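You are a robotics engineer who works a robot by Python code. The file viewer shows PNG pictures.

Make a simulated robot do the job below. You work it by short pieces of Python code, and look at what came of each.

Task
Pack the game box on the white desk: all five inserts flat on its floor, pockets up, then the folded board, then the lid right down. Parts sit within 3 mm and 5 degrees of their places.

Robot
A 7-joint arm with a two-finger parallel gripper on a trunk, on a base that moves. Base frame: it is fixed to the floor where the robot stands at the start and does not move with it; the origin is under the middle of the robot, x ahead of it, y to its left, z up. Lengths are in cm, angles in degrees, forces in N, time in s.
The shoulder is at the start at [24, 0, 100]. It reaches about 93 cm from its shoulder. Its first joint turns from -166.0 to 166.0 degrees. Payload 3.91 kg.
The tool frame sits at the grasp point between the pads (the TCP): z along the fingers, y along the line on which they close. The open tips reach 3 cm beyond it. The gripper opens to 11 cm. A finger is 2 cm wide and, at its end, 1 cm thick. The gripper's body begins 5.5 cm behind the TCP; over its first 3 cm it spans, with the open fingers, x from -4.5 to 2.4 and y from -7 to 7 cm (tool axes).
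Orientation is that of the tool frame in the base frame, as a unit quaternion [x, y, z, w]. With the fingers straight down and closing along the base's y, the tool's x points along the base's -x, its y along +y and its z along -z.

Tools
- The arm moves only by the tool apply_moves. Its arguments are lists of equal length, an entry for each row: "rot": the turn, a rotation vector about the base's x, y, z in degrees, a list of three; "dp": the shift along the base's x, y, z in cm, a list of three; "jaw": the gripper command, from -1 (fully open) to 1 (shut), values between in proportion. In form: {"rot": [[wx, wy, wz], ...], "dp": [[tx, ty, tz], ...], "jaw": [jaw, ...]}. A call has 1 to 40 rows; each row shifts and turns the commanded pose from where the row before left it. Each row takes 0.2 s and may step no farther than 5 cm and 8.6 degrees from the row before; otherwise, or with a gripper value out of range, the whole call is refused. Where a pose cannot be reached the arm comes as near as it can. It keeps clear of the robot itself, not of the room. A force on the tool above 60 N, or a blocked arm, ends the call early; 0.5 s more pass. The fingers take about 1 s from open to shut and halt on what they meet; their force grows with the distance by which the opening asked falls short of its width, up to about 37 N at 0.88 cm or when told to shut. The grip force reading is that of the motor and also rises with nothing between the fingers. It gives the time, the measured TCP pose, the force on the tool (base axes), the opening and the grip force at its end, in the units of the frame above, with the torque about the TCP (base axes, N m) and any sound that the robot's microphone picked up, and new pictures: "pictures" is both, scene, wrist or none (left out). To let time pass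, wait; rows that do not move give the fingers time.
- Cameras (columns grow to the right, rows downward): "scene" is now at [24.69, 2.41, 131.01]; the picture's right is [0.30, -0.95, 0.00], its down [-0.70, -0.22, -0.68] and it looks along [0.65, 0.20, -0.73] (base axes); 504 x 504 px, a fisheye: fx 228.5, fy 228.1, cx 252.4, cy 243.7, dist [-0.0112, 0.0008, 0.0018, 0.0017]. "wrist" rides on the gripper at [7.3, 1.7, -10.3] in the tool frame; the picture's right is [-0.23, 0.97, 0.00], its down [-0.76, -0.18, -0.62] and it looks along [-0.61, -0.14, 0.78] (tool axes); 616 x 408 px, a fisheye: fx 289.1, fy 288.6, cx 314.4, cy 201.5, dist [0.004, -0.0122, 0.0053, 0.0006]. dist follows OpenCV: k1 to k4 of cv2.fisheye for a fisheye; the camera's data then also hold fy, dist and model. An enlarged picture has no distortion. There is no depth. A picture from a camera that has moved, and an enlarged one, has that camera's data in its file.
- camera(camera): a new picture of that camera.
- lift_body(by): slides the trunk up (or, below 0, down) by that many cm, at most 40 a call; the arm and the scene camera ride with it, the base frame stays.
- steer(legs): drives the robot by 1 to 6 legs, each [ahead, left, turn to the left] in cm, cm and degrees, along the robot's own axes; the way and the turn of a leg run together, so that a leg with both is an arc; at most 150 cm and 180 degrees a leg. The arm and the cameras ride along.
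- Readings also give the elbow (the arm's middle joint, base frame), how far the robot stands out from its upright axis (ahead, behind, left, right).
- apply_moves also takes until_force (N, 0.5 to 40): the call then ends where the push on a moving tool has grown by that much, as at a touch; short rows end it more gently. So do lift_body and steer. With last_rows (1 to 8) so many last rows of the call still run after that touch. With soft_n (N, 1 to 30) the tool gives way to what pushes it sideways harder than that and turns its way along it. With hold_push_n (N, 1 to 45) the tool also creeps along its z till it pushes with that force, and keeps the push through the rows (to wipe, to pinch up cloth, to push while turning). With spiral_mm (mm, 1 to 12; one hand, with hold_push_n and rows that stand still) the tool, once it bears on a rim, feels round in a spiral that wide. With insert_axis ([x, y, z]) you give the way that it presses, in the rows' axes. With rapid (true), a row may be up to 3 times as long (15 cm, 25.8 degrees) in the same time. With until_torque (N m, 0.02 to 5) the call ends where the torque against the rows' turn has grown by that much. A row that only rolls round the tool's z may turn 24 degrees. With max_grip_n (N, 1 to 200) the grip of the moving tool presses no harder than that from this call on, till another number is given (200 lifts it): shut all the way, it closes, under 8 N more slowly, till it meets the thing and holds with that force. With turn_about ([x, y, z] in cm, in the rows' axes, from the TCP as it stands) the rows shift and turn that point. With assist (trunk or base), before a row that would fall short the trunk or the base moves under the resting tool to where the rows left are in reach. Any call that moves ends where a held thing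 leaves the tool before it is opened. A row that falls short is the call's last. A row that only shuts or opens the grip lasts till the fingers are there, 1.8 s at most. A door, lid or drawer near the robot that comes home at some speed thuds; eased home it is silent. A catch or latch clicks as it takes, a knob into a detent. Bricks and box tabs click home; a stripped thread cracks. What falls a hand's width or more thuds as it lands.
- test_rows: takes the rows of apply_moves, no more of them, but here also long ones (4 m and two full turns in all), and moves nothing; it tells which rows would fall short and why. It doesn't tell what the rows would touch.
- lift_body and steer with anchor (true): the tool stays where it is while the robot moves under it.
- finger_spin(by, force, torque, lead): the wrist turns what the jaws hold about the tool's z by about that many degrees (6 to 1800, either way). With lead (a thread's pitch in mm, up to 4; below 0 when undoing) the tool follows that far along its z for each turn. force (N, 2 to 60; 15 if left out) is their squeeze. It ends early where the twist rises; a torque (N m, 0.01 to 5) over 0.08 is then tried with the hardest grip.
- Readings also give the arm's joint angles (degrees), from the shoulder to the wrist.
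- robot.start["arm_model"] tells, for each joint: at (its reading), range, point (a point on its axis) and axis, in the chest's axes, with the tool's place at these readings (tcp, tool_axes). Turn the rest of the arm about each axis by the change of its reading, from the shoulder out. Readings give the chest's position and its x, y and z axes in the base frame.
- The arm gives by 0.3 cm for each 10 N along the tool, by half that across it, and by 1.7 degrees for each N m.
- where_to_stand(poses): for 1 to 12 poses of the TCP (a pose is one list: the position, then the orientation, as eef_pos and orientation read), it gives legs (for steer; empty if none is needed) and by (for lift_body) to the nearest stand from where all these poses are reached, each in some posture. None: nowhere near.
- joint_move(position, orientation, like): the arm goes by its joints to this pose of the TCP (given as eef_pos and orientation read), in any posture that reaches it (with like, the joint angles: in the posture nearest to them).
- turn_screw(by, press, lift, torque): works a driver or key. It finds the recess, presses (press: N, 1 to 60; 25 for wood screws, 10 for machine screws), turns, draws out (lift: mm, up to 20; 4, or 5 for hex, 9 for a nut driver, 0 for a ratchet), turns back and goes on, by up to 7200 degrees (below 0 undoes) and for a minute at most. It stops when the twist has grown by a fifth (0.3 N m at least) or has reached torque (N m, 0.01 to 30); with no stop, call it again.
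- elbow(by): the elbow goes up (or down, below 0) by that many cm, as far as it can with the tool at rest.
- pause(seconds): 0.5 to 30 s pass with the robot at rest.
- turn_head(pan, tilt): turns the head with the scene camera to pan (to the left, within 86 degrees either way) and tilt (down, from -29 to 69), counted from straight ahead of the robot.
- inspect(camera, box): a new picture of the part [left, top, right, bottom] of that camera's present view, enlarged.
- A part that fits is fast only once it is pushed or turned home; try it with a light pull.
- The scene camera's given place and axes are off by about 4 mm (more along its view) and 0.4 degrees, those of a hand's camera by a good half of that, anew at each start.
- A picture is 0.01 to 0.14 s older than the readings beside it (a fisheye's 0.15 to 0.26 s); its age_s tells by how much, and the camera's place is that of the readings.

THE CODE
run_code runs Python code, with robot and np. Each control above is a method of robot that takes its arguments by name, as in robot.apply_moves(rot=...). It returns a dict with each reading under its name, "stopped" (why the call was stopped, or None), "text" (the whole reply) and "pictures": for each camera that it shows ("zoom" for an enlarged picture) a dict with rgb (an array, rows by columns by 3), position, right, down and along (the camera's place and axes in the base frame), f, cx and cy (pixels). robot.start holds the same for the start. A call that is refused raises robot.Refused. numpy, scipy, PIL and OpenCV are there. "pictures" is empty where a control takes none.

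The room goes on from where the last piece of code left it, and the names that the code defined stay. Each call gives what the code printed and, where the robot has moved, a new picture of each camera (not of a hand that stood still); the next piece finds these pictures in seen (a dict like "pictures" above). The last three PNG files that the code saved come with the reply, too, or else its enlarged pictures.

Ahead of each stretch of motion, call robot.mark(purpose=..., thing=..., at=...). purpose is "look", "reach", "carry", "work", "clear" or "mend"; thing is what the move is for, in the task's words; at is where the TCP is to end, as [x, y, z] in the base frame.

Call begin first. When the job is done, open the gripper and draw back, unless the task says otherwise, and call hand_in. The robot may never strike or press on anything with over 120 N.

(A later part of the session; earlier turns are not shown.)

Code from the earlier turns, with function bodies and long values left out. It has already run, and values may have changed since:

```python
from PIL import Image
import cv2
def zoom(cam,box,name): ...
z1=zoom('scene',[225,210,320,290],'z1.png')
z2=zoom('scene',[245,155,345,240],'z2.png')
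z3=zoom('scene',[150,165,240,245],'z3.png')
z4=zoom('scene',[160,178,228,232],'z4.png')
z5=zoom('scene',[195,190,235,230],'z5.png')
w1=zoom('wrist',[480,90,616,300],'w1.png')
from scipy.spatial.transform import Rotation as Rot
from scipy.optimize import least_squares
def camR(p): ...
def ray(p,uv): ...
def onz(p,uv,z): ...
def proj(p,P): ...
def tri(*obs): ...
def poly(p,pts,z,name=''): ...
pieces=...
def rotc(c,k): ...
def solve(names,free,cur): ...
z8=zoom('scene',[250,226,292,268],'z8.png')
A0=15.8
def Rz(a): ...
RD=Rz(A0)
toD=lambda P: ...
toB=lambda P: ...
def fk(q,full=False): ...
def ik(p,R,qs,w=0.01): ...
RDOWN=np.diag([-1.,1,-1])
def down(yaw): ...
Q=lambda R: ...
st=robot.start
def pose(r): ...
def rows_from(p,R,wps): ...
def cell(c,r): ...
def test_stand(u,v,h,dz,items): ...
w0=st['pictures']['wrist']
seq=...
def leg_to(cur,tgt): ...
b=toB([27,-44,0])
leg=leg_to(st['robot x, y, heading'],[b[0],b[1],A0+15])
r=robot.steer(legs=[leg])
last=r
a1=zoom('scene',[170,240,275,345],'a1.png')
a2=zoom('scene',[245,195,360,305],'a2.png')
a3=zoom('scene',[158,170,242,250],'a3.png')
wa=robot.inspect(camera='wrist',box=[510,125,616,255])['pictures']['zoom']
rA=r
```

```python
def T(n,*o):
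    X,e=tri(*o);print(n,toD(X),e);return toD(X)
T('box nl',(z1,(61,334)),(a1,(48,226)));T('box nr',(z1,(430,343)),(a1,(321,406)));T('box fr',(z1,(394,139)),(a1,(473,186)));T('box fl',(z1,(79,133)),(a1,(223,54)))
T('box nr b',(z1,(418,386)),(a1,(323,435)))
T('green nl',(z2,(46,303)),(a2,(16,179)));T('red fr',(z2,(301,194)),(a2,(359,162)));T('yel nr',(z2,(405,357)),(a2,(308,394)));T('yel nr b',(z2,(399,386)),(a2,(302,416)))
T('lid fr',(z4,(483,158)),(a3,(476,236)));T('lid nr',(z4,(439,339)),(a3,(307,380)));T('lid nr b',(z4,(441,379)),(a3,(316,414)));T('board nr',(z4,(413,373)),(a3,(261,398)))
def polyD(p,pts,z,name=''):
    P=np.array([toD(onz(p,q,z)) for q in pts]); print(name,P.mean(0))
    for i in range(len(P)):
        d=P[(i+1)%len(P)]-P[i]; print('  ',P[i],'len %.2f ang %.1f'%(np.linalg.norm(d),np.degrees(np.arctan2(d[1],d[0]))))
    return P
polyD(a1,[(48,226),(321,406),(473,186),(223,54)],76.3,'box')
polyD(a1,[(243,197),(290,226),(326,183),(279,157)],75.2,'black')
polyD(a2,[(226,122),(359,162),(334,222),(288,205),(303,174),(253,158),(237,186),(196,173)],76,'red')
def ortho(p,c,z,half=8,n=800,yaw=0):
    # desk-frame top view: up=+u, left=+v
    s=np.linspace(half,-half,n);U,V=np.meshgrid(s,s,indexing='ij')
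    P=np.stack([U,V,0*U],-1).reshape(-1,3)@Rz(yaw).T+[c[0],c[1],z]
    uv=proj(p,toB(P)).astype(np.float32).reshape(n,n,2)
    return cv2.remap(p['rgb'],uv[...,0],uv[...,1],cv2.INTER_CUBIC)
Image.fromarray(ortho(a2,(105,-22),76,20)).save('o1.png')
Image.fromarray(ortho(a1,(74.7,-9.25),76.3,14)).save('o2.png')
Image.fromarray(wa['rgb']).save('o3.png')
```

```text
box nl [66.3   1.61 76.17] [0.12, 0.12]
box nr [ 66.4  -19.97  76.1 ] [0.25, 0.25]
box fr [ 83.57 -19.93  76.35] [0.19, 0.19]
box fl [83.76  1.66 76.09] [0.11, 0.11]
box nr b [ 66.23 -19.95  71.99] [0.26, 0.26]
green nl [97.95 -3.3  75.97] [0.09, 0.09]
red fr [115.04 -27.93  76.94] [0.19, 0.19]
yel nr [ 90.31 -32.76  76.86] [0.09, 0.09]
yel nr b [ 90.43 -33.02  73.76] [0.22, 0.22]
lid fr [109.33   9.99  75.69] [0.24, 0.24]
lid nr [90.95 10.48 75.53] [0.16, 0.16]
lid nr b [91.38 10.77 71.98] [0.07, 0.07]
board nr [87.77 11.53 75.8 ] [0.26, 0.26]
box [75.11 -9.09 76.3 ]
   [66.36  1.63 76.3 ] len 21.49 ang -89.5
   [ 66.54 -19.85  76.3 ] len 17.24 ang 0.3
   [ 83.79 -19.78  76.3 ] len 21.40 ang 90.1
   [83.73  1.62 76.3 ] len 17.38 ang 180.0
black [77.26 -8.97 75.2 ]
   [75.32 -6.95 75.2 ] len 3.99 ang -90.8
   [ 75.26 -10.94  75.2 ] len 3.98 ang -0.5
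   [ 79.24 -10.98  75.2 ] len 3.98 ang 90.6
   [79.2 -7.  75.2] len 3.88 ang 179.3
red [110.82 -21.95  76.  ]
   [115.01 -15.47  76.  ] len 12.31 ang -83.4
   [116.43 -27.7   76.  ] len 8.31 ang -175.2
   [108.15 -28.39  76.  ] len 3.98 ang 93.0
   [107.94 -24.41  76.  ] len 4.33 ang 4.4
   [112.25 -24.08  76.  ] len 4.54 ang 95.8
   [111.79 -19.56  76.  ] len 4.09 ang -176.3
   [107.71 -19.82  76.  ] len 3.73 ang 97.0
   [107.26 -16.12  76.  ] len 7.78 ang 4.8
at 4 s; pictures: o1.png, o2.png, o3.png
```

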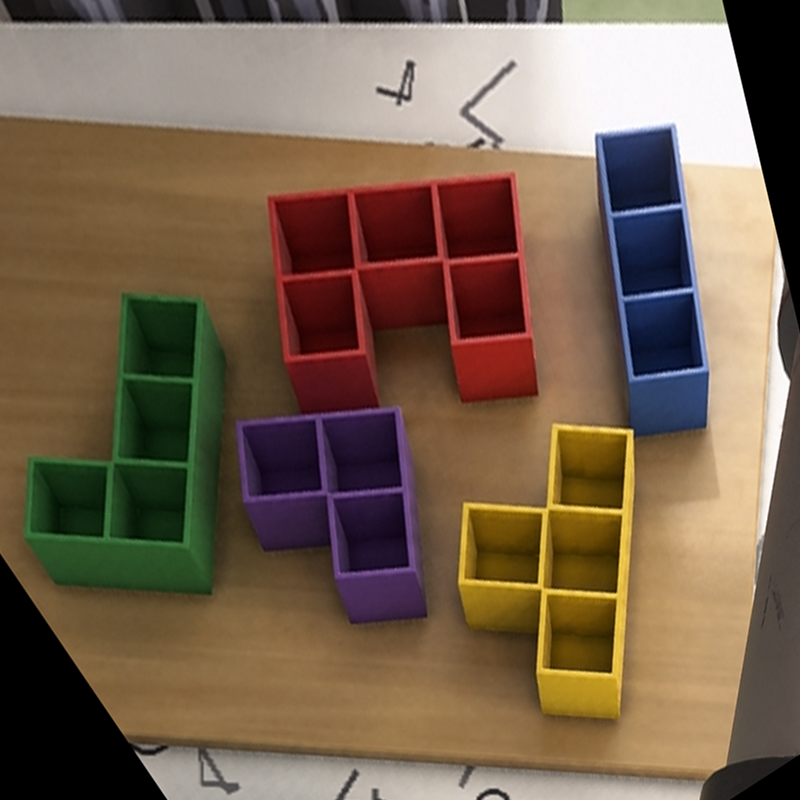

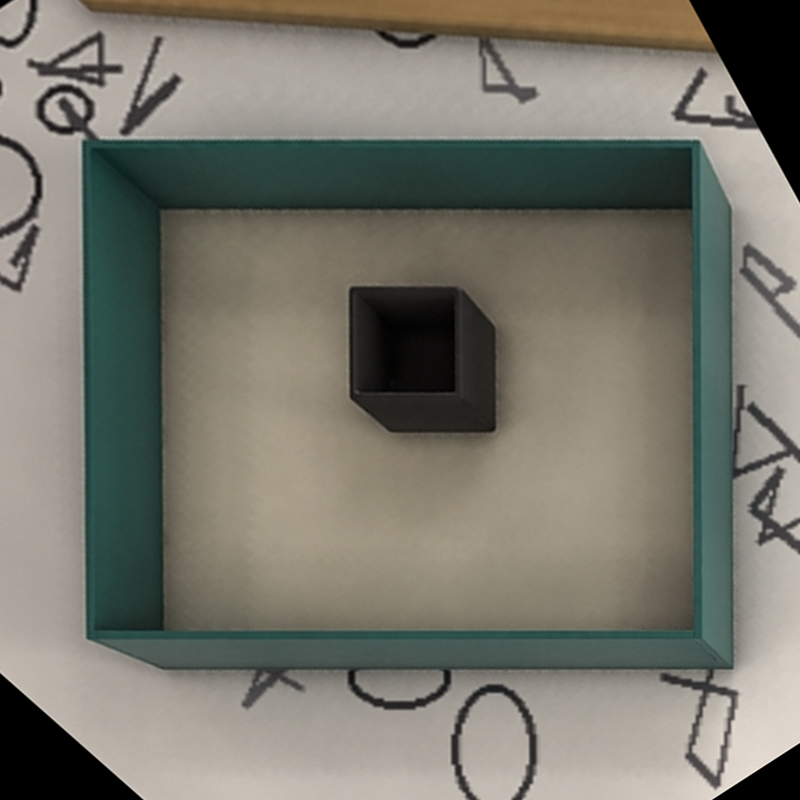

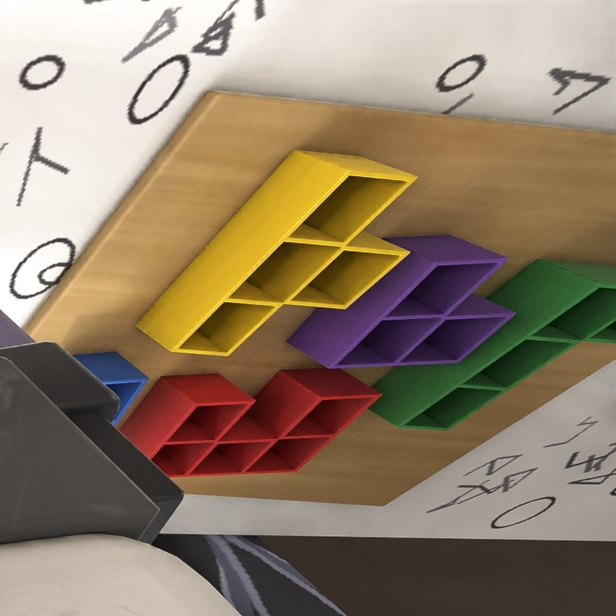

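```python
from scipy.spatial.transform import Slerp
from scipy.ndimage import gaussian_filter1d
J=lambda w: float(np.clip(1-2*w/11.0,-1,1))
def DP(u,v,z,yaw): return toB([u,v,z]),down(A0+yaw)
def plan(p,R,wps,vmax=4.3,wmax=7.8,blend=1.2,ramp=2.0):
    Ps=[p]+[np.array(w[0],float) for w in wps];Rs=[R]+[w[1] for w in wps]
    d=[];o=[];dt=0.02
    for i in range(len(wps)):
        a=Ps[i+1]-Ps[i];b=Rot.from_matrix(Rs[i+1]@Rs[i].T).as_rotvec(degrees=True)
        vm=wps[i][2] if len(wps[i])>2 else vmax
        n=max(1,int(np.ceil(max(np.linalg.norm(a)/vm,np.linalg.norm(b)/wmax)/dt)))
        d+=[a/n]*n;o+=[b/n]*n
    k=max(1,int(blend/dt));ker=np.hanning(2*k+1);ker/=ker.sum()
    d=np.array([np.convolve(np.array(d)[:,j],ker) for j in range(3)]).T;o=np.array([np.convolve(np.array(o)[:,j],ker) for j in range(3)]).T
    N=max(1,int(np.ceil(len(d)*dt-0.3)));idx=np.linspace(0,len(d),N+1).round().astype(int)
    dp=[d[idx[i]:idx[i+1]].sum(0) for i in range(N)];rot=[o[idx[i]:idx[i+1]].sum(0) for i in range(N)]
    Rc=R
    for x in rot[:-1]: Rc=Rot.from_rotvec(x,degrees=True).as_matrix()@Rc
    rot[-1]=Rot.from_matrix(Rs[-1]@Rc.T).as_rotvec(degrees=True)
    return [x.tolist() for x in dp],[x.tolist() for x in rot]
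def show(r):
    p,R=pose(r);Rd=RD.T@R
    e=Rot.from_matrix(Rd@RDOWN.T).as_euler('ZYX',degrees=True)
    print('t',r['t'],'D',toD(p),'ypr',e,'F',toD(r['ft_force']),'Tq',toD(r['torque']),'w',r['width'],'gf',r['grasp_force'],'stop',r['stopped'],'\n  q',r['joint angles'],'elbow',toD(r['elbow']))
    ex=[l for l in r['text'].split('\n') if l.split(':')[0] not in ('t','eef_pos','orientation','ft_force','torque','width','grasp_force','joint angles','elbow','trunk travel left (down, up)','robot x, y, heading','stands out','chest position','chest axes','head pan, tilt')]
    if ex: print('  ',ex)
jaw=-1.0
def go(wps,w=None,test=True,vmax=4.3,wmax=7.8,blend=1.2,dry=False,**kw):
    global last,jaw
    if w is not None and not dry: jaw=J(w)
    dp,rot=plan(*pose(last),wps,vmax,wmax,blend)
    if test or dry:
        t=robot.test_rows(dp=dp,rot=rot,jaw=[jaw]*len(dp))['text']
        if dry: print(len(dp),t);return
        if 'every row' not in t: raise RuntimeError(t)
    last=robot.apply_moves(dp=dp,rot=rot,jaw=[jaw]*len(dp),**kw);show(last);return last
def grip(w,**kw):
    global last,jaw
    jaw=J(w);last=robot.apply_moves(dp=[[0,0,0]],rot=[[0,0,0]],jaw=[jaw],**kw);show(last);return last
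robot.mark(purpose='reach',thing='blue insert',at=toB([110.0,-34.9,77.2]).tolist())
go([DP(110.0,-34.9,82.5,96)],w=2.4)
```

```text
t 7.2 D [110.04 -34.84  82.5 ] ypr [95.71  0.32  0.06] F [-0.03  0.63 -0.1 ] Tq [ 0.01  0.02 -0.02] w 2.44 gf 0.0 stop None 
  q [-28.1, 95.4, 91.9, 81.6, 84.1, 88.8, 46.2] elbow [ 79.46 -15.36 103.28]
   ["joints allow a turn about the tool's z of: [120.0, -220.0]"]
at 7 s; pictures: scene, wrist
```

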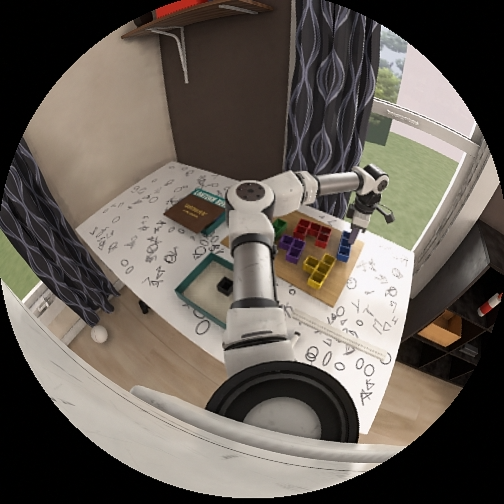

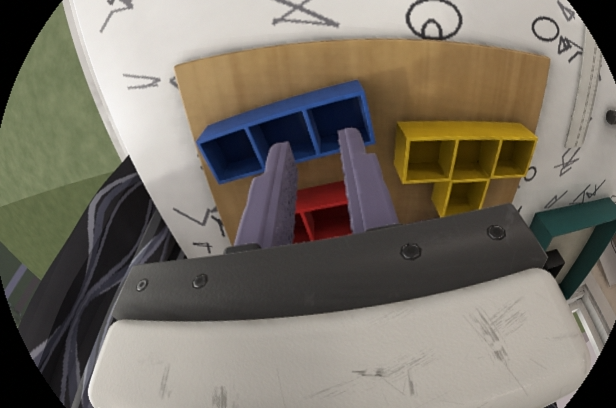

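```python
V={}
def snap(name,boxes,save=False):
    out=[]
    for i,b in enumerate(boxes):
        p=robot.inspect(camera='wrist',box=b)['pictures']['zoom'];p['tcp']=pose(last);p['w']=last['width'];out.append(p)
        if save: Image.fromarray(p['rgb']).save(f'{name}_{i}.png')
    f=robot.camera(camera='wrist')['pictures']['wrist'];f['tcp']=pose(last)
    V[name]=dict(z=out,full=f,r=last);return out
h=snap('blue_h',[[190,40,390,240],[385,80,555,240],[255,100,375,220]],True)
with np.printoptions(precision=5):
    for p in h: print({a:b for a,b in p.items() if a!='rgb'})
    print(last['eef_pos'],last['orientation'])
    P,R=pose(last);print((h[0]['position']-P)@R, R.T@camR(h[0]))
    P,R=pose(rA);print((wa['position']-P)@R, R.T@camR(wa))
    P,R=pose(st);print((w1['position']-P)@R, R.T@camR(w1))
sz=robot.inspect(camera='scene',box=[325,210,385,270])['pictures']['zoom']
```

```text
{'position': array([116.4 , -10.96,  92.77]), 'right': array([-0.9888, -0.149 , -0.0026]), 'down': array([-0.1185,  0.7756,  0.6201]), 'along': array([-0.0904,  0.6134, -0.7845]), 'f': 750.5, 'cx': 390.0, 'cy': 507.8, 'age_s': 0.247, 'tcp': (array([115.37,  -3.56,  82.5 ]), array([[ 0.36663, -0.93037,  0.00106],
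       [-0.93035, -0.36663, -0.00555],
       [ 0.00555,  0.00106, -0.99998]])), 'w': 2.44}
{'position': array([116.4 , -10.96,  92.77]), 'right': array([-0.9888, -0.149 , -0.0026]), 'down': array([-0.1185,  0.7756,  0.6201]), 'along': array([-0.0904,  0.6134, -0.7845]), 'f': 643.4, 'cx': -161.4, 'cy': 447.1, 'age_s': 0.247, 'tcp': (array([115.37,  -3.56,  82.5 ]), array([[ 0.36663, -0.93037,  0.00106],
       [-0.93035, -0.36663, -0.00555],
       [ 0.00555,  0.00106, -0.99998]])), 'w': 2.44}
{'position': array([116.4 , -10.96,  92.77]), 'right': array([-0.9888, -0.149 , -0.0026]), 'down': array([-0.1185,  0.7756,  0.6201]), 'along': array([-0.0904,  0.6134, -0.7845]), 'f': 1400.9, 'cx': 304.7, 'cy': 523.0, 'age_s': 0.247, 'tcp': (array([115.37,  -3.56,  82.5 ]), array([[ 0.36663, -0.93037,  0.00106],
       [-0.93035, -0.36663, -0.00555],
       [ 0.00555,  0.00106, -0.99998]])), 'w': 2.44}
[115.37, -3.56, 82.5] [0.827, -0.563, 0.002, 0.002]
[  7.31927   1.7656  -10.22764] [[-0.22391 -0.76154 -0.60822]
 [ 0.97461 -0.17344 -0.14164]
 [ 0.00237 -0.62448  0.78103]]
[  7.32767   1.73196 -10.2    ] [[-0.22701 -0.76152 -0.60708]
 [ 0.97389 -0.17749 -0.14153]
 [ 0.00003 -0.62336  0.78193]]
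[  7.43077   1.7     -10.37516] [[-0.22778 -0.76127 -0.60711]
 [ 0.97371 -0.17722 -0.1431 ]
 [ 0.00135 -0.62375  0.78163]]
at 7 s; pictures: blue_h_0.png, blue_h_1.png, blue_h_2.png
```

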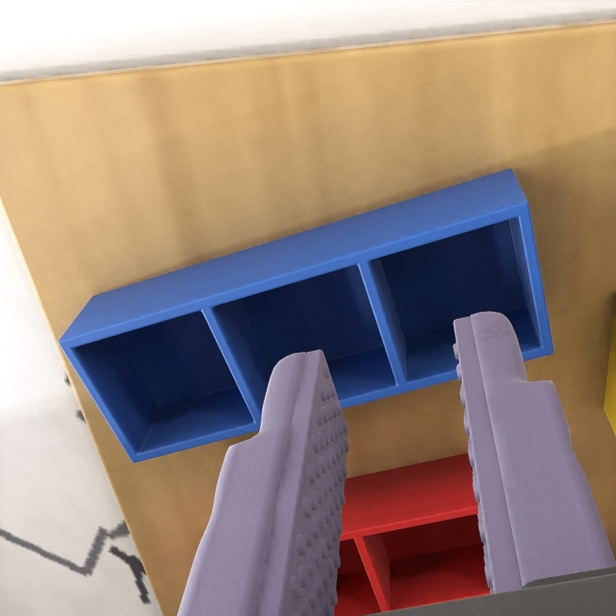

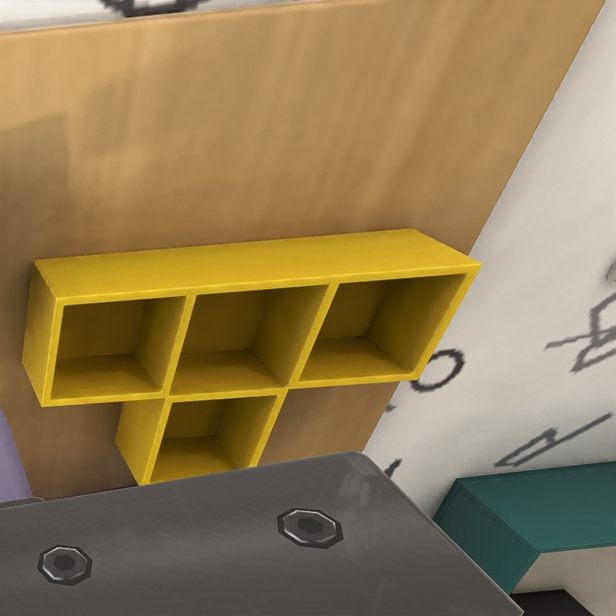

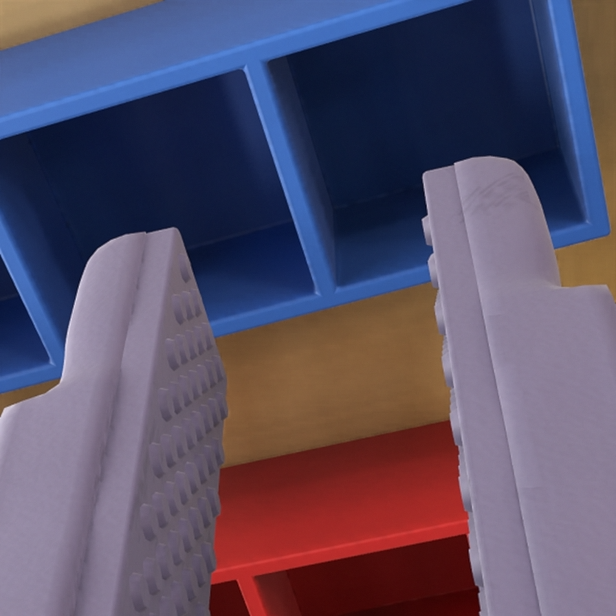

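```python
PR=dict(p=4.2,e=0.1,t=0.2,td=0.2,h=3.0,zw=73.2,zd=72.0,bL=21.5,bW=17.3,bH=4.2,bt=0.2,bf=0.2,kw=3.9,kh=3.2,kt=0.2,kc=0.,kr=2.1)
for c in 'ws':
    for i in range(6): PR[f'{c}{i}']=0.
for i in range(3): PR[f'o{i}']=0.
def setobj(n,u,v,a,z=0,rx=0,ry=0):
    PR.update({n+'.u':u,n+'.v':v,n+'.a':a,n+'.z':z,n+'.rx':rx,n+'.ry':ry})
setobj('blue',107.9,-35.1,6);setobj('yellow',91.2,-26.8,-2);setobj('red',109.3,-18,5.5);setobj('purple',98,-16.3,5);setobj('green',100.2,-5.3,-2);setobj('box',75.1,-9.1,0.2)
for p in (z1,z2,z3,z4,z5,z8): p['kind']='s';p['st']=0
for p in (a1,a2,a3): p['kind']='s'
w1['st']=0
def cor(p,P=None):
    P=P or PR;c=p.get('kind','w');R=camR(p)
    pos=np.array(p['position'])+R@np.array([P[c+'0'],P[c+'1'],P[c+'2']])
    R=R@Rot.from_rotvec([P[c+'3'],P[c+'4'],P[c+'5']],degrees=True).as_matrix()
    if p.get('st')==0:
        M=Rz(P['o2']);pos=M@pos+[P['o0'],P['o1'],0];R=M@R
    q=dict(p);q.update(position=pos,right=R[:,0],down=R[:,1],along=R[:,2]);return q
def kind(n): return n.split('_')[0]
def objT(n,P):
    z0=P['zd'] if kind(n)=='box' else (P['zw'] if '_' not in n else 0)
    R=Rot.from_euler('ZYX',[P[n+'.a'],P[n+'.ry'],P[n+'.rx']],degrees=True).as_matrix()
    M=np.array([[0,1,0],[-1,0,0],[0,0,1.]])
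    return RD@R@M, toB([P[n+'.u'],P[n+'.v'],z0+P[n+'.z']])
def corner(k,i,j,P):
    cs=set(pieces[k]);s=np.zeros(2);cnt=0
    for a in(-1,1):
        for b in(-1,1):
            if (round(i+a*.5),round(j+b*.5)) in cs: s+=[a,b];cnt+=1
    return np.array([i,j])*P['p']+np.sign(s)*P['e']
def lpt(n,i,j,top,P):
    k=kind(n)
    if k=='box': x=np.array([i*P['bL']/2,j*P['bW']/2,top*P['bH']])
    else: x=np.r_[corner(k,i,j,P),top*P['h']]
    R,t=objT(n,P);return R@x+t
h0,h1,h2=V['blue_h']['z']
OBS=[]
def ob(p,n,L):
    for i,j,t,u,v in L: OBS.append((p,n,i,j,t,np.array([u,v],float)))
ob(h0,'blue',[(.5,-.5,1,527,204),(.5,2.5,1,61,343),(-.5,2.5,1,134,462),(-.5,-.5,1,553,353),(.5,-.5,0,513,169),(.5,2.5,0,93,296)])
ob(h1,'yellow',[(1.5,-.5,1,481,264),(1.5,2.5,1,57,297),(.5,2.5,1,44,406),(.5,-.5,1,417,379),(1.5,-.5,0,414,229),(1.5,2.5,0,36,261),(.5,2.5,0,23,360)])
ob(h1,'box',[(1,1,0,457,479),(1,1,1,538,551)])
ob(wa,'yellow',[(1.5,-.5,1,347,171),(.5,-.5,1,416,177),(1.5,2.5,1,172,352),(.5,2.5,1,229,355),(-.5,1.5,1,346,308),(-.5,.5,1,409,252),(1.5,-.5,0,297,151),(1.5,2.5,0,137,326)])
ob(wa,'red',[(-.5,-.5,1,381,395),(1.5,-.5,1,255,399)])
ob(wa,'purple',[(.5,-.5,1,508,257),(-.5,.5,1,516,314)])
ob(a2,'yellow',[(.5,2.5,1,332,263),(1.5,2.5,1,379,283),(1.5,-.5,1,308,394),(.5,-.5,1,258,368),(-.5,.5,1,233,306),(-.5,1.5,1,259,271),(1.5,-.5,0,302,416)])
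ob(a2,'blue',[(-.5,2.5,1,412,168),(.5,2.5,1,459,179),(.5,-.5,1,437,280),(-.5,-.5,1,387,265)])
ob(a2,'red',[(-.5,1.5,1,226,122),(2.5,1.5,1,359,162),(2.5,-.5,1,334,221),(-.5,-.5,1,196,173)])
ob(a2,'green',[(-.5,-.5,1,16,179),(1.5,2.5,1,170,139),(.5,2.5,1,134,123),(-.5,.5,1,43,154)])
ob(a2,'purple',[(-.5,1.5,1,158,186),(1.5,1.5,1,246,218),(-.5,.5,1,135,216),(.5,-.5,1,163,266)])
ob(z2,'yellow',[(.5,2.5,1,340,269),(1.5,2.5,1,384,269),(1.5,-.5,1,405,357),(.5,-.5,1,353,356)])
ob(z2,'blue',[(-.5,2.5,1,333,184),(.5,2.5,1,374,182),(.5,-.5,1,420,249),(-.5,-.5,1,375,252)])
ob(z2,'red',[(-.5,1.5,1,173,199),(2.5,1.5,1,301,194),(2.5,-.5,1,320,238)])
ob(z2,'green',[(-.5,-.5,1,46,303),(1.5,2.5,1,143,227),(1.5,-.5,1,140,305)])
ob(z1,'box',[(-1,-1,1,61,334),(1,-1,1,430,343),(1,1,1,394,139),(-1,1,1,79,133),(-1,-1,0,63,379),(1,-1,0,418,386)])
ob(a1,'box',[(-1,-1,1,48,226),(1,-1,1,321,406),(1,1,1,473,186),(-1,1,1,223,54),(1,-1,0,323,435)])
ob(w1,'box',[(1,-1,0,337,215),(1,-1,1,401,241),(1,1,1,345,384),(1,1,0,299,354)])
SIG={**{f'w{i}':.15 for i in range(3)},**{f'w{i}':.25 for i in range(3,6)},**{f's{i}':.35 for i in range(3)},**{f's{i}':.4 for i in range(3,6)},'o0':.3,'o1':.3,'o2':.3}
def ptres(P):
    cache={}
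    out=[]
    for p,n,i,j,t,uv in OBS:
        if id(p) not in cache: cache[id(p)]=cor(p,P)
        out.append(proj(cache[id(p)],lpt(n,i,j,t,P))[0]-uv)
    return np.concatenate(out)
def fit(free,resf,loss='soft_l1',pri={},quiet=False):
    def f(x):
        P=dict(PR);P.update(zip(free,x))
        return np.r_[resf(P),[P[k]/SIG[k] for k in free if k in SIG],[(P[k]-m)/s for k,(m,s) in pri.items()]]
    s=least_squares(f,[PR[k] for k in free],loss=loss,x_scale='jac',max_nfev=30)
    PR.update(zip(free,s.x));sd=np.sqrt(np.diag(np.linalg.pinv(s.jac.T@s.jac)))
    if not quiet:
        print('rms',np.sqrt(np.mean(s.fun**2)).round(2),len(s.fun));print(', '.join('%s %.3f(%.3f)'%(k,x,e) for k,x,e in zip(free,s.x,sd)))
    return s
pz=lambda *ns:[n+x for n in ns for x in('.u','.v','.a')]
s=fit(list(SIG)+['p','e','h','zw','zd','bL','bW','bH']+pz(*pieces,'box'),ptres)
```

```text
rms 1.29 173
w0 -0.612(0.266), w1 0.251(0.247), w2 0.089(0.172), w3 -0.183(0.155), w4 -0.243(0.192), w5 0.462(0.237), s0 0.045(0.246), s1 -0.187(0.217), s2 0.543(0.438), s3 -0.371(0.106), s4 -0.893(0.241), s5 -0.212(0.233), o0 -0.682(0.314), o1 0.221(0.235), o2 -0.045(0.092), p 4.261(0.036), e 0.105(0.018), h 2.939(0.044), zw 71.458(0.299), zd 70.385(0.302), bL 21.883(0.192), bW 17.594(0.157), bH 4.470(0.061), green.u 100.296(0.271), green.v -3.726(0.334), green.a -3.100(0.488), red.u 109.780(0.275), red.v -16.490(0.277), red.a 5.913(0.598), purple.u 98.309(0.211), purple.v -14.926(0.250), purple.a 5.036(0.715), yellow.u 93.959(0.149), yellow.v -25.642(0.159), yellow.a -2.966(0.327), blue.u 108.878(0.239), blue.v -33.926(0.187), blue.a 8.690(0.325), box.u 75.022(0.206), box.v -7.799(0.266), box.a 0.577(0.317)
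at 7 s; pictures: none, as the robot has not moved
```

```python
mounts=[]
def addmount(p,r):
    P,R=pose(r);mounts.append(((p['position']-P)@R,R.T@camR(p)))
addmount(h0,last);addmount(wa,rA);addmount(w1,st)
def mount():
    return np.mean([m[0] for m in mounts],0),Rot.from_matrix([m[1] for m in mounts]).mean().as_matrix()
def toolcam(p,P=None):
    t,R=mount();q=dict(p);q.pop('st',None);q.update(position=t,right=R[:,0],down=R[:,1],along=R[:,2]);return cor(q,P)
P0={k:0 for k in PR}
for P in (P0,PR):
    for p,uv in [(h2,(177,228)),(h2,(424,173)),(w0,(214.5,160.5)),(w0,(420.5,118))]:
        print(onz(toolcam(p,P),uv,3.0))
    print()
for z in (76,75,74.4):
    polyD(h0,[(527,204),(61,343),(134,462),(553,353)],z,'blue w')
    polyD(a2,[(437,280),(459,179),(412,168),(387,265)],z,'blue s')
im=w0['rgb'];c=np.hstack([cv2.resize(im[145:205,180:240],None,fx=8,fy=8,interpolation=cv2.INTER_CUBIC),cv2.resize(im[100:160,400:460],None,fx=8,fy=8,interpolation=cv2.INTER_CUBIC)]);Image.fromarray(c).save('c.png')
Image.fromarray(sz['rgb']).save('sz.png')
```

```text
[ 1.16 -1.08  3.  ]
[1.18 1.52 3.  ]
[ 1.11 -5.39  3.  ]
[1.12 5.79 3.  ]

[ 0.98 -1.8   3.  ]
[0.98 0.82 3.  ]
[ 0.97 -6.14  3.  ]
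[0.88 5.13 3.  ]

blue w [112.09 -34.27  76.  ]
   [106.75 -37.02  76.  ] len 11.43 ang 9.4
   [118.02 -35.15  76.  ] len 3.66 ang 99.1
   [117.44 -31.53  76.  ] len 11.43 ang -170.6
   [106.16 -33.39  76.  ] len 3.67 ang -80.9
blue s [112.42 -34.67  76.  ]
   [106.51 -37.39  76.  ] len 12.65 ang 7.4
   [119.05 -35.77  76.  ] len 3.96 ang 102.2
   [118.22 -31.9   76.  ] len 12.43 ang -172.2
   [105.9 -33.6  76. ] len 3.85 ang -80.9
blue w [112.28 -33.8   75.  ]
   [106.61 -36.7   75.  ] len 12.11 ang 9.4
   [118.56 -34.73  75.  ] len 3.88 ang 99.1
   [117.94 -30.9   75.  ] len 12.11 ang -170.6
   [105.99 -32.87  75.  ] len 3.89 ang -80.9
blue s [113.54 -34.66  75.  ]
   [107.52 -37.44  75.  ] len 12.88 ang 7.4
   [120.29 -35.78  75.  ] len 4.03 ang 102.2
   [119.44 -31.84  75.  ] len 12.66 ang -172.2
   [106.9  -33.57  75.  ] len 3.92 ang -80.9
blue w [112.39 -33.51  74.4 ]
   [106.53 -36.52  74.4 ] len 12.52 ang 9.4
   [118.88 -34.47  74.4 ] len 4.01 ang 99.1
   [118.24 -30.51  74.4 ] len 12.52 ang -170.6
   [105.89 -32.55  74.4 ] len 4.02 ang -80.9
blue s [114.21 -34.65  74.4 ]
   [108.12 -37.46  74.4 ] len 13.02 ang 7.4
   [121.03 -35.79  74.4 ] len 4.08 ang 102.2
   [120.17 -31.81  74.4 ] len 12.79 ang -172.2
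   [107.5  -33.55  74.4 ] len 3.96 ang -80.9
at 7 s; pictures: c.png, sz.png
```

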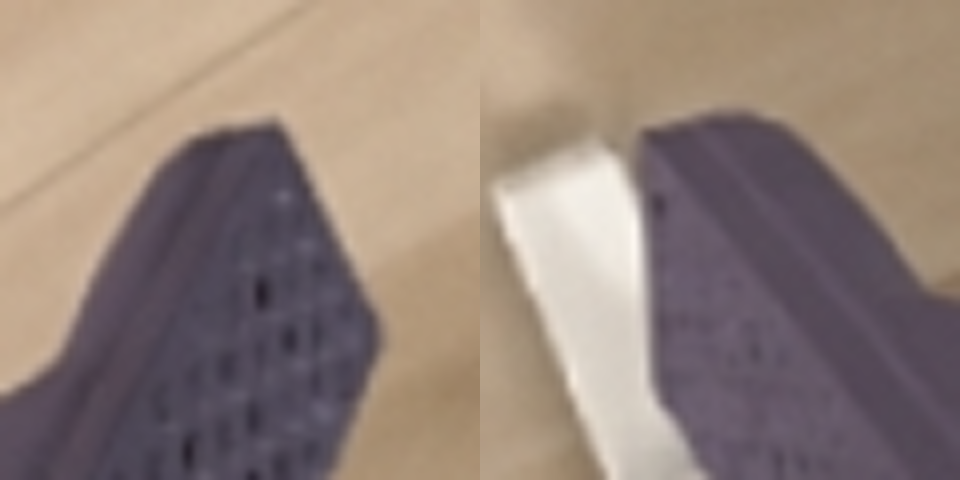

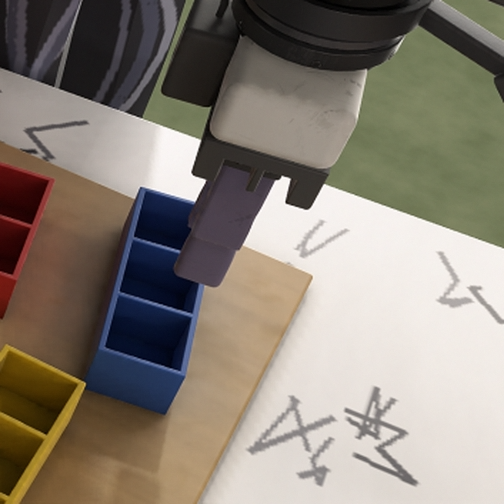

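```python
PR.update(fx=0.95,fd=0.08,fz=3.0)
sz['kind']='s'
def tcp_of(p):
    t,Rm=mount();R=camR(p)@Rm.T;return p['position']-R@t,R
FOB=[(h2,1,-1,2.44,(177,228),1),(h2,1,1,2.44,(424,173),1),(w0,1,-1,11.01,(214.0,159.5),2.5),(w0,1,1,11.01,(419.7,116.0),2.5),(w0,-1,-1,11.01,(227,184.8),1)]
def fingres(P):
    o=[]
    for p,sx,sy,w,uv,k in FOB: o.append(k*(proj(toolcam(p,P),[sx*P['fx'],sy*(w/2+P['fd']),P['fz']])[0]-uv))
    t,R=tcp_of(h0);o.append(.4*(proj(cor(sz,P),t+R@[0,1.22+.7,2.95])[0]-[196,281]))
    o.append([(P['fx']-.97)/.05,(P['fz']-3)/.05,(P['fd']-.08)/.03])
    return np.concatenate(o)
ob(sz,'blue',[(-.5,2.5,1,141,187),(-.5,-.5,1,101,358),(.5,-.5,1,181,377),(.5,-.5,0,167,414)])
def rob(r,c=1.5): return np.sign(r)*np.sqrt(2*c*c*(np.sqrt(1+(r/c)**2)-1))
s=fit(list(SIG)+['fx','fd','fz','p','e','h','zw','zd','bL','bW','bH']+pz(*pieces,'box'),lambda P:np.r_[rob(ptres(P)),fingres(P)],loss='linear')
print(fingres(PR))
rr=ptres(PR).reshape(-1,2)
names={id(globals()[k]):k for k in ['h0','h1','wa','a2','z2','z1','a1','w1','sz']}
for o,x in zip(OBS,rr):
    if np.abs(x).max()>1.8: print(names[id(o[0])],o[1:5],x)
```

```text
rms 1.2 196
w0 -0.083(0.011), w1 0.218(0.047), w2 0.082(0.057), w3 -0.237(0.111), w4 -0.322(0.038), w5 0.343(0.066), s0 0.332(0.164), s1 -0.092(0.116), s2 0.964(0.173), s3 -0.433(0.080), s4 -0.973(0.124), s5 -0.352(0.096), o0 -0.236(0.092), o1 0.114(0.124), o2 -0.116(0.070), fx 0.908(0.025), fd 0.089(0.009), fz 2.974(0.046), p 4.207(0.014), e 0.117(0.013), h 2.895(0.031), zw 71.784(0.079), zd 70.662(0.091), bL 21.629(0.072), bW 17.379(0.064), bH 4.414(0.044), green.u 99.899(0.089), green.v -4.185(0.092), green.a -2.971(0.371), red.u 109.313(0.064), red.v -16.768(0.071), red.a 6.041(0.377), purple.u 98.003(0.058), purple.v -15.244(0.069), purple.a 5.085(0.459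), yellow.u 93.713(0.041), yellow.v -25.843(0.036), yellow.a -2.956(0.139), blue.u 108.397(0.018), blue.v -34.021(0.034), blue.a 8.836(0.127), box.u 74.999(0.090), box.v -8.247(0.077), box.a 0.673(0.146)
[-0.78 -0.6  -0.53 -0.43  2.17  0.94  1.2   0.72  0.38  0.78  0.97 -0.95
 -1.24 -0.53  0.32]
h1 ('yellow', 1.5, -0.5, 1) [2.91 2.52]
h1 ('yellow', 0.5, 2.5, 1) [-2.42 -0.82]
h1 ('yellow', 0.5, -0.5, 1) [2.35 1.53]
h1 ('yellow', 1.5, -0.5, 0) [1.23 2.01]
h1 ('yellow', 1.5, 2.5, 0) [-1.93 -0.53]
wa ('yellow', 1.5, -0.5, 0) [-3.18  0.12]
a2 ('yellow', 1.5, 2.5, 1) [-0.63  2.01]
a2 ('yellow', 1.5, -0.5, 1) [2.54 0.57]
a2 ('yellow', 0.5, -0.5, 1) [ 1.99 -1.37]
a2 ('yellow', -0.5, 0.5, 1) [ 2.78 -3.45]
a2 ('red', -0.5, 1.5, 1) [ 1.29 -1.99]
a2 ('red', 2.5, -0.5, 1) [1.93 0.73]
a2 ('purple', -0.5, 0.5, 1) [ 2.59 -1.42]
z2 ('yellow', 1.5, -0.5, 1) [-0.48  1.95]
z2 ('yellow', 0.5, -0.5, 1) [2.62 0.34]
z2 ('blue', -0.5, 2.5, 1) [ 2.66 -0.37]
z2 ('blue', 0.5, -0.5, 1) [-1.18  2.97]
z2 ('blue', -0.5, -0.5, 1) [2.18 3.08]
z2 ('red', 2.5, 1.5, 1) [-3.16 -1.24]
z2 ('red', 2.5, -0.5, 1) [-1.56  1.85]
z2 ('green', 1.5, -0.5, 1) [-0.32  2.68]
a1 ('box', 1, -1, 1) [-2.64  2.19]
w1 ('box', 1, -1, 0) [0.12 1.98]
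w1 ('box', 1, -1, 1) [-2.24  1.69]
sz ('blue', -0.5, -0.5, 1) [-3.23 -8.33]
sz ('blue', 0.5, -0.5, 1) [ 2.46 -0.6 ]
sz ('blue', 0.5, -0.5, 0) [-2.75 -0.17]
at 7 s; pictures: none, as the robot has not moved
```

```python
OBS=[o for o in OBS if not(o[0] is sz and o[2:5]==(-.5,-.5,1))]
def rect(x0,y0,x1,y1,z): 
    c=[(x0,y0,z),(x1,y0,z),(x1,y1,z),(x0,y1,z)];return [(c[i],c[(i+1)%4]) for i in range(4)]
def verts(x0,y0,x1,y1,za,zb): return [((x,y,za),(x,y,zb)) for x in(x0,x1) for y in(y0,y1)]
def walls(x0,y0,x1,y1,t,z0,z1): return [(x0,y0,z0,x0+t,y1,z1),(x1-t,y0,z0,x1,y1,z1),(x0,y0,z0,x1,y0+t,z1),(x0,y1-t,z0,x1,y1,z1)]
def model(k,P):
    E=[];B=[]
    if k=='box':
        a,b,t,H=P['bL']/2,P['bW']/2,P['bt'],P['bH']
        E+=rect(-a,-b,a,b,H)+rect(-a,-b,a,b,0)+rect(-a+t,-b+t,a-t,b-t,H)+rect(-a+t,-b+t,a-t,b-t,P['bf'])+verts(-a,-b,a,b,0,H)
        B+=walls(-a,-b,a,b,t,0,H)+[(-a,-b,0,a,b,P['bf'])]
        w=P['kw']/2;x,y,t=P['kc'],P['kr'],P['kt']
        E+=rect(x-w,y-w,x+w,y+w,P['kh'])+rect(x-w,y-w,x+w,y+w,P['bf'])+rect(x-w+t,y-w+t,x+w-t,y+w-t,P['kh'])
        B+=walls(x-w,y-w,x+w,y+w,t,0,P['kh'])
    elif k in('lid','board'):
        a,b,H=P[k+'L']/2,P[k+'W']/2,P[k+'H']
        E+=rect(-a,-b,a,b,H)+rect(-a,-b,a,b,0)+verts(-a,-b,a,b,0,H);B+=[(-a,-b,0,a,b,H)]
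    else:
        cs=set(pieces[k]);p,e,t,h=P['p'],P['e'],P['t'],P['h'];vs=set()
        for c,r_ in sorted(cs):
            off=[]
            for dx,dy in((-1,0),(0,-1),(1,0),(0,1)):
                nb=(c+dx,r_+dy) in cs;off.append(P['td']/2 if nb else e+t)
                A=(c+dx*.5-abs(dy)*.5,r_+dy*.5-abs(dx)*.5);Bq=(c+dx*.5+abs(dy)*.5,r_+dy*.5+abs(dx)*.5)
                a=corner(k,*A,P);b=corner(k,*Bq,P)
                if not nb:
                    E+=[((*a,h),(*b,h)),((*a,0),(*b,0))]
                    q=np.array([a,b,a-np.array([dx,dy])*t]);B.append((*q.min(0),0,*q.max(0),h))
                else:
                    m=np.array([c+dx*.5,r_+dy*.5])*p;d=np.array([P['td']/2 if dx else p/2-e,P['td']/2 if dy else p/2-e]);B.append((*(m-d),0,*(m+d),h))
                for X in(A,Bq):
                    if sum((round(X[0]+i),round(X[1]+j)) in cs for i in(-.5,.5) for j in(-.5,.5))==1: vs.add(X)
            q=((c-.5)*p+off[0],(r_-.5)*p+off[1],(c+.5)*p-off[2],(r_+.5)*p-off[3])
            E+=rect(*q,h);B.append((q[0],q[1],0,q[2],q[3],.2))
        for X in sorted(vs): a=corner(k,*X,P);E.append(((*a,0),(*a,h)))
    return np.array(E,float),np.array(B,float)
def oT(n,p,P):
    R,t=objT(n,P)
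    if n.endswith('_held'):
        tp,Rt=tcp_of(p);M=Rt@RDOWN@RD.T;return M@R,M@t+tp
    return R,t
def hit(o,X,B,grow):
    d=X-o;d=np.where(np.abs(d)<1e-9,1e-9,d);out=np.zeros(len(X),bool)
    for b in B:
        t0=(b[:3]-grow-o)/d;t1=(b[3:]+grow-o)/d
        a=np.minimum(t0,t1).max(1);c=np.maximum(t0,t1).min(1);out|=(a<c)&(a<1)&(c>0)
    return out
def gripB(w):
    B=[(-4.7,-7.2,-12,2.6,7.2,-5.2),(2,-6,-12,3.6,6,-7.3)]
    for s in(-1,1):
        for y1,z0,z1,x in((1.05,-6,3.1,1.15),(1.55,-6,1.,1.35),(1.9,-6,-2,1.45)):
            ys=sorted([s*(w/2-.08),s*(w/2+y1)]);B.append((-x,ys[0],z0,x,ys[1],z1))
    return np.array(B)
from scipy.ndimage import map_coordinates
def samples(p,n,occ,step=.3):
    q=cor(p);E,B=model(kind(n),PR);R,t=oT(n,p,PR);I=[];S=[]
    for i,(a,b) in enumerate(E):
        L=np.linalg.norm(b-a)
        if L<1: continue
        for s in np.linspace(.35/L,1-.35/L,max(2,int(L/step))): I.append(i);S.append(s)
    I=np.array(I);S=np.array(S);X=(E[I,0]+(E[I,1]-E[I,0])*S[:,None])@R.T+t;D=(E[I,1]-E[I,0])@R.T;D/=np.linalg.norm(D,axis=1)[:,None]
    ok=(X-q['position'])@q['along']>1
    for m in set(occ)|{n}:
        Rm,tm=oT(m,p,PR);ok&=~hit((q['position']-tm)@Rm,(X-tm)@Rm,model(kind(m),PR)[1],-0.004 if (m==n or kind(m) in('box','lid')) else .03)
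    if 'w' in p:
        tp,Rt=tcp_of(p);ok&=~hit((q['position']-tp)@Rt,(X-tp)@Rt,gripB(p['w']),0)
    uv=proj(q,X);tn=proj(q,X+D*.01)-uv;tn/=np.linalg.norm(tn,axis=1)[:,None]
    H,W=p['rgb'].shape[:2];ok&=(uv[:,0]>8)&(uv[:,0]<W-8)&(uv[:,1]>8)&(uv[:,1]<H-8)
    return I[ok],S[ok],uv[ok],tn[ok]
def measure(p,n,occ=(),rng=3,thr=2.0):
    I,S,uv,tn=samples(p,n,occ)
    if len(I)==0: return None
    nn=np.c_[-tn[:,1],tn[:,0]];ks=np.arange(-rng-2,rng+2.01,.25);ts=np.arange(-3,4)
    G=uv[:,None,None]+ks[None,:,None,None]*nn[:,None,None]+ts[None,None,:,None]*tn[:,None,None]
    im=p['rgb'].astype(np.float32)
    pr=np.stack([map_coordinates(im[...,c],[G[...,1],G[...,0]],order=1,mode='nearest').mean(2) for c in range(3)],-1)
    g=np.linalg.norm(gaussian_filter1d(pr,2.4,axis=1,order=1),axis=2)*4
    keep=[];off=[]
    for i in range(len(I)):
        x=g[i];pk=[j for j in range(8,len(ks)-8) if x[j]>=x[j-1] and x[j]>x[j+1] and x[j]>thr]
        if not pk: continue
        j=max(pk,key=lambda j:np.sqrt(x[j])*np.exp(-.5*(ks[j]/(rng*.7))**2))
        keep.append(i);off.append(ks[j]+.25*.5*(x[j-1]-x[j+1])/(x[j-1]-2*x[j]+x[j+1]))
    if not keep: return None
    return dict(p=p,n=n,I=I[keep],S=S[keep],uv=uv[keep]+nn[keep]*np.array(off)[:,None],nn=nn[keep])
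def edres(Ms,P,sep=False):
    mc={};cc={};o=[]
    for m in Ms:
        k=kind(m['n']);p=m['p']
        if k not in mc: mc[k]=model(k,P)[0]
        if id(p) not in cc: cc[id(p)]=cor(p,P)
        E=mc[k];R,t=oT(m['n'],p,P);X=(E[m['I'],0]+(E[m['I'],1]-E[m['I'],0])*m['S'][:,None])@R.T+t
        o.append(((proj(cc[id(p)],X)-m['uv'])*m['nn']).sum(1))
    return o if sep else np.concatenate(o)
def efit(views,free,rngs=(4,2.5),extra=None,pri={},rep=True):
    for it,rng in enumerate(rngs):
        Ms=[measure(p,n,occ,rng) for p,ns,occ in views for n in ns];Ms=[m for m in Ms if m]
        s=fit(free,lambda P:np.r_[rob(edres(Ms,P),.7)*.5,extra(P) if extra else []],loss='linear',pri=pri,quiet=it<len(rngs)-1)
    if rep: print([(m['n'],len(x),round(float(np.median(np.abs(x))),2)) for m,x in zip(Ms,edres(Ms,PR,True))])
    return Ms
def overlay(p,ns,name,occ=None,k=1.6):
    im=cv2.resize(p['rgb'],None,fx=k,fy=k,interpolation=cv2.INTER_CUBIC)
    for n in ns:
        for u in samples(p,n,occ if occ is not None else ns,.25)[2]: cv2.circle(im,tuple((((u+.5)*k-.5)*16).round().astype(int).tolist()),16,(255,255,255) if 'held' in n else (255,60,255),-1,cv2.LINE_AA,4)
    Image.fromarray(im).save(name)
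ALL=list(pieces)
VIEWS=[(h0,['blue','red'],ALL),(h1,['yellow','box'],ALL),(h2,['blue','red'],ALL),(wa,['yellow','purple','green'],ALL),(a2,ALL,ALL),(a1,['box'],[]),(z2,ALL,ALL),(z1,['box'],[]),(z8,['box'],[]),(w1,['box'],[])]
DIM=['p','e','t','td','h','zw','zd','bL','bW','bH','bt','bf','kw','kh','kc','kr','kt']
import time;t0=time.time()
Ms=efit(VIEWS,list(SIG)+['fx','fd','fz']+DIM+pz(*pieces,'box'),rngs=(4,2.5,2),extra=fingres);print(time.time()-t0)
overlay(h0,['blue','red'],'o1.png');overlay(h1,['yellow','box'],'o2.png');overlay(a1,['box'],'o3.png')
```

```text
rms 0.24 8587
w0 -0.087(0.009), w1 0.220(0.039), w2 0.075(0.055), w3 -0.197(0.060), w4 -0.300(0.032), w5 0.266(0.047), s0 0.167(0.067), s1 0.022(0.056), s2 0.830(0.077), s3 -0.453(0.023), s4 -0.900(0.057), s5 -0.646(0.054), o0 -0.319(0.037), o1 0.009(0.055), o2 -0.094(0.022), fx 0.918(0.025), fd 0.090(0.009), fz 2.977(0.046), p 4.223(0.006), e 0.076(0.004), t 0.277(0.004), td 0.266(0.008), h 2.976(0.010), zw 71.674(0.064), zd 70.572(0.066), bL 21.776(0.025), bW 17.561(0.021), bH 4.424(0.015), bt 0.257(0.007), bf 0.401(0.019), kw 3.969(0.020), kh 3.421(0.023), kc 0.060(0.011), kr 2.121(0.018), kt 0.174(0.014), green.u 99.745(0.042), green.v -4.127(0.042), green.a -2.660(0.148), red.u 109.070(0.030), red.v -16.759(0.040), red.a 6.713(0.150), purple.u 97.905(0.031), purple.v -15.285(0.034), purple.a 6.169(0.167), yellow.u 93.647(0.021), yellow.v -25.836(0.024), yellow.a -2.806(0.092), blue.u 108.424(0.009), blue.v -34.022(0.030), blue.a 8.941(0.080), box.u 74.834(0.051), box.v -8.232(0.037), box.a 1.093(0.077)
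[('blue', 256, 0.14), ('red', 39, 0.26), ('yellow', 311, 0.71), ('blue', 111, 0.33), ('red', 36, 0.43), ('yellow', 414, 0.38), ('purple', 307, 0.44), ('green', 237, 0.33), ('green', 414, 0.14), ('red', 510, 0.21), ('purple', 335, 0.48), ('yellow', 425, 0.15), ('blue', 316, 0.36), ('box', 919, 0.23), ('green', 367, 0.21), ('red', 497, 0.21), ('purple', 340, 0.36), ('yellow', 423, 0.32), ('blue', 311, 0.26), ('box', 880, 0.22), ('box', 521, 0.29), ('box', 588, 0.69)]
14.70302700996399
at 7 s; pictures: o1.png, o2.png, o3.png
```

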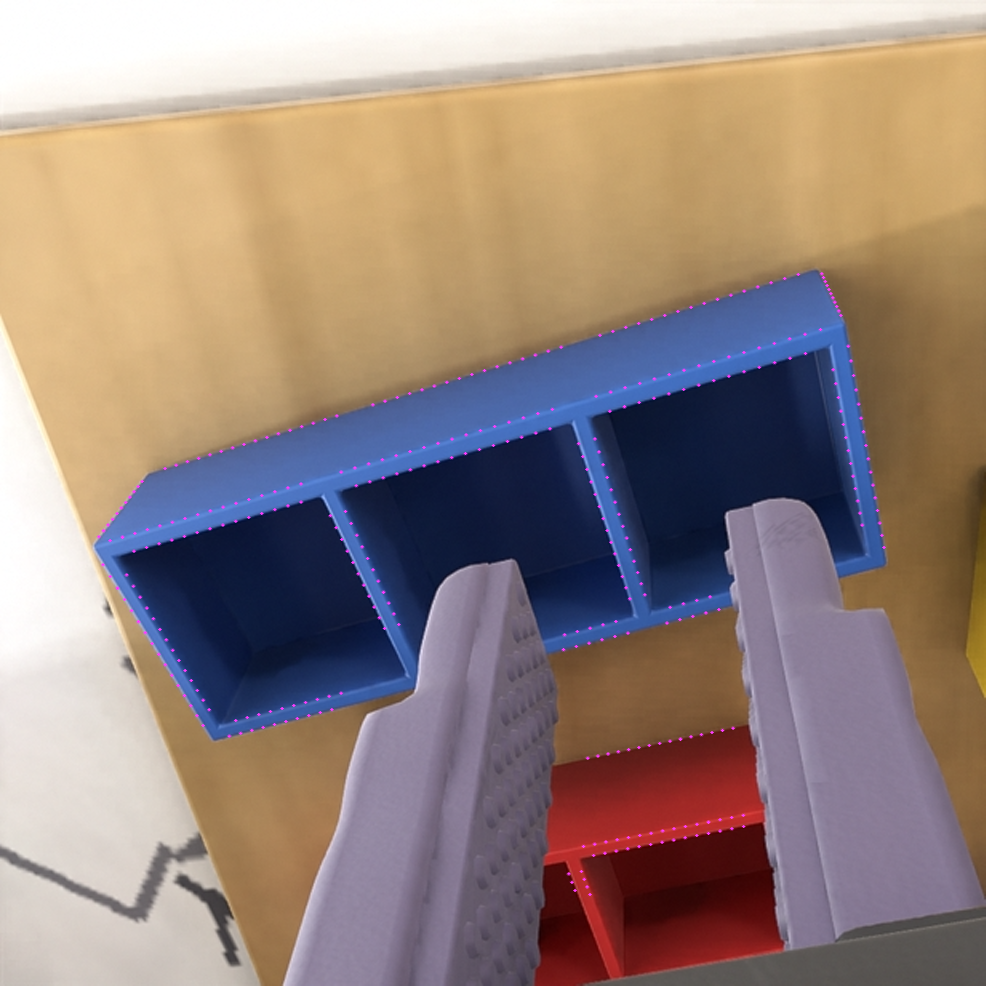

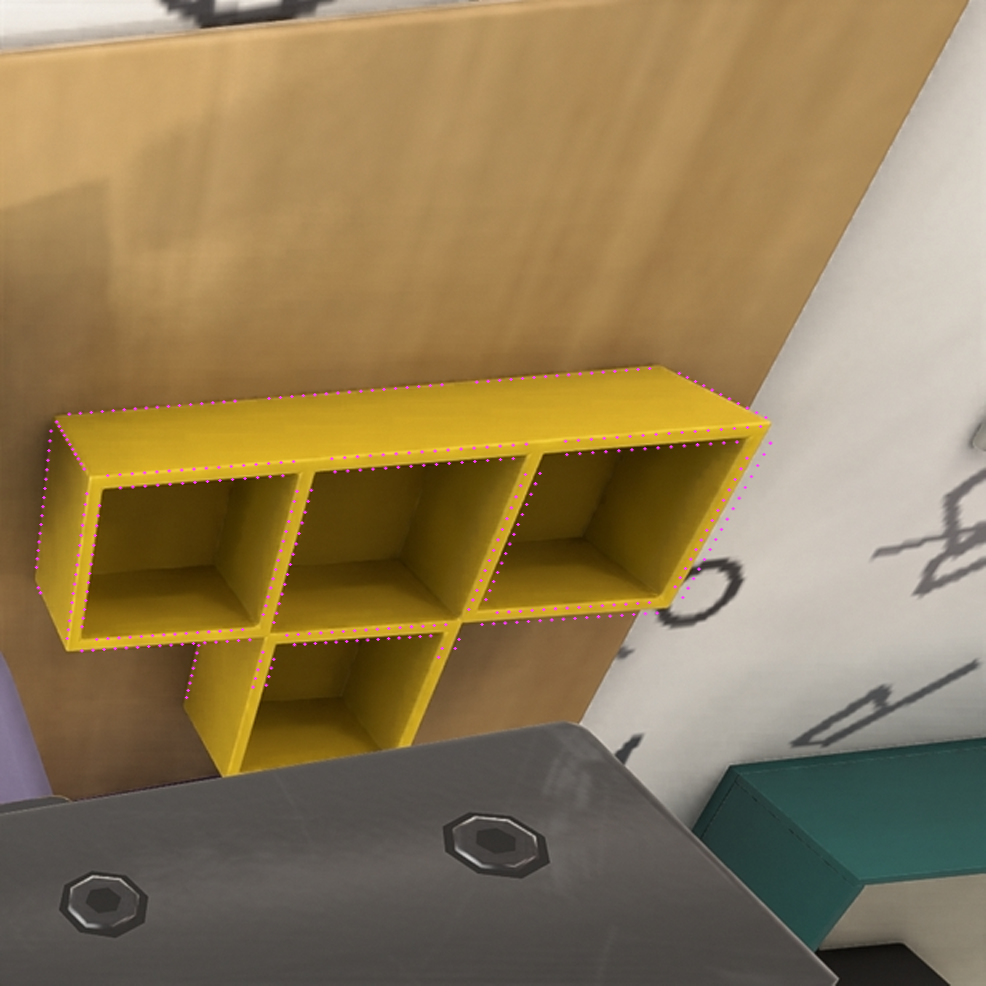

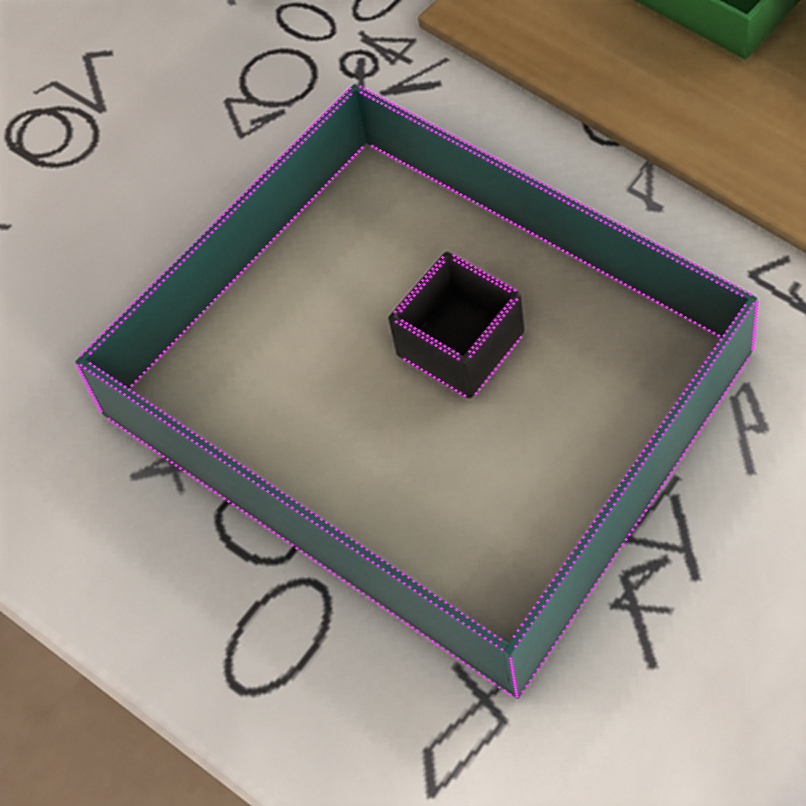

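```python
def gpt(n,c,r_):
    R,t=objT(n,PR);return toD(R@[c*PR['p'],r_*PR['p'],PR['h']]+t)
g=gpt('blue',0,.5);print(g)
robot.mark(purpose='reach',thing='blue insert',at=toB([g[0],g[1],g[2]+1.05]).tolist())
go([DP(g[0],g[1],79.8,90+PR['blue.a']),DP(g[0],g[1],g[2]+1.05,90+PR['blue.a'])],vmax=1.6)
b0=snap('blue_g0',[[150,70,410,300]],True);addmount(b0[0],last)
if last['stopped'] is None and abs(last['ft_force'][2])<3:
    grip(0,max_grip_n=25)
    b1=snap('blue_g1',[[150,70,410,300]],True);addmount(b1[0],last)
```

```text
[110.51 -33.69  74.65]
t 8.9 D [110.61 -33.81  75.67] ypr [99.21 -0.18 -0.29] F [ 0.5  -1.18  0.4 ] Tq [-0.01  0.    0.  ] w 2.44 gf 0.0 stop None 
  q [-27.8, 90.8, 96.5, 80.0, 88.5, 83.7, 44.2] elbow [ 79.42 -15.41 100.14]
   ["joints allow a turn about the tool's z of: [120.0, -220.0]"]
t 10.4 D [110.61 -33.8   75.67] ypr [99.21 -0.28 -0.23] F [ 0.04 -0.22 -0.5 ] Tq [-0.02  0.01  0.  ] w 0.19 gf 36.5 stop None 
  q [-27.8, 90.7, 96.5, 80.0, 88.5, 83.7, 44.3] elbow [ 79.42 -15.41 100.14]
   ['mean force: [-0.21, -0.06, 0.16]', "joints allow a turn about the tool's z of: [120.0, -220.0]"]
at 10 s; pictures: scene, wrist, blue_g0_0.png, blue_g1_0.png
```

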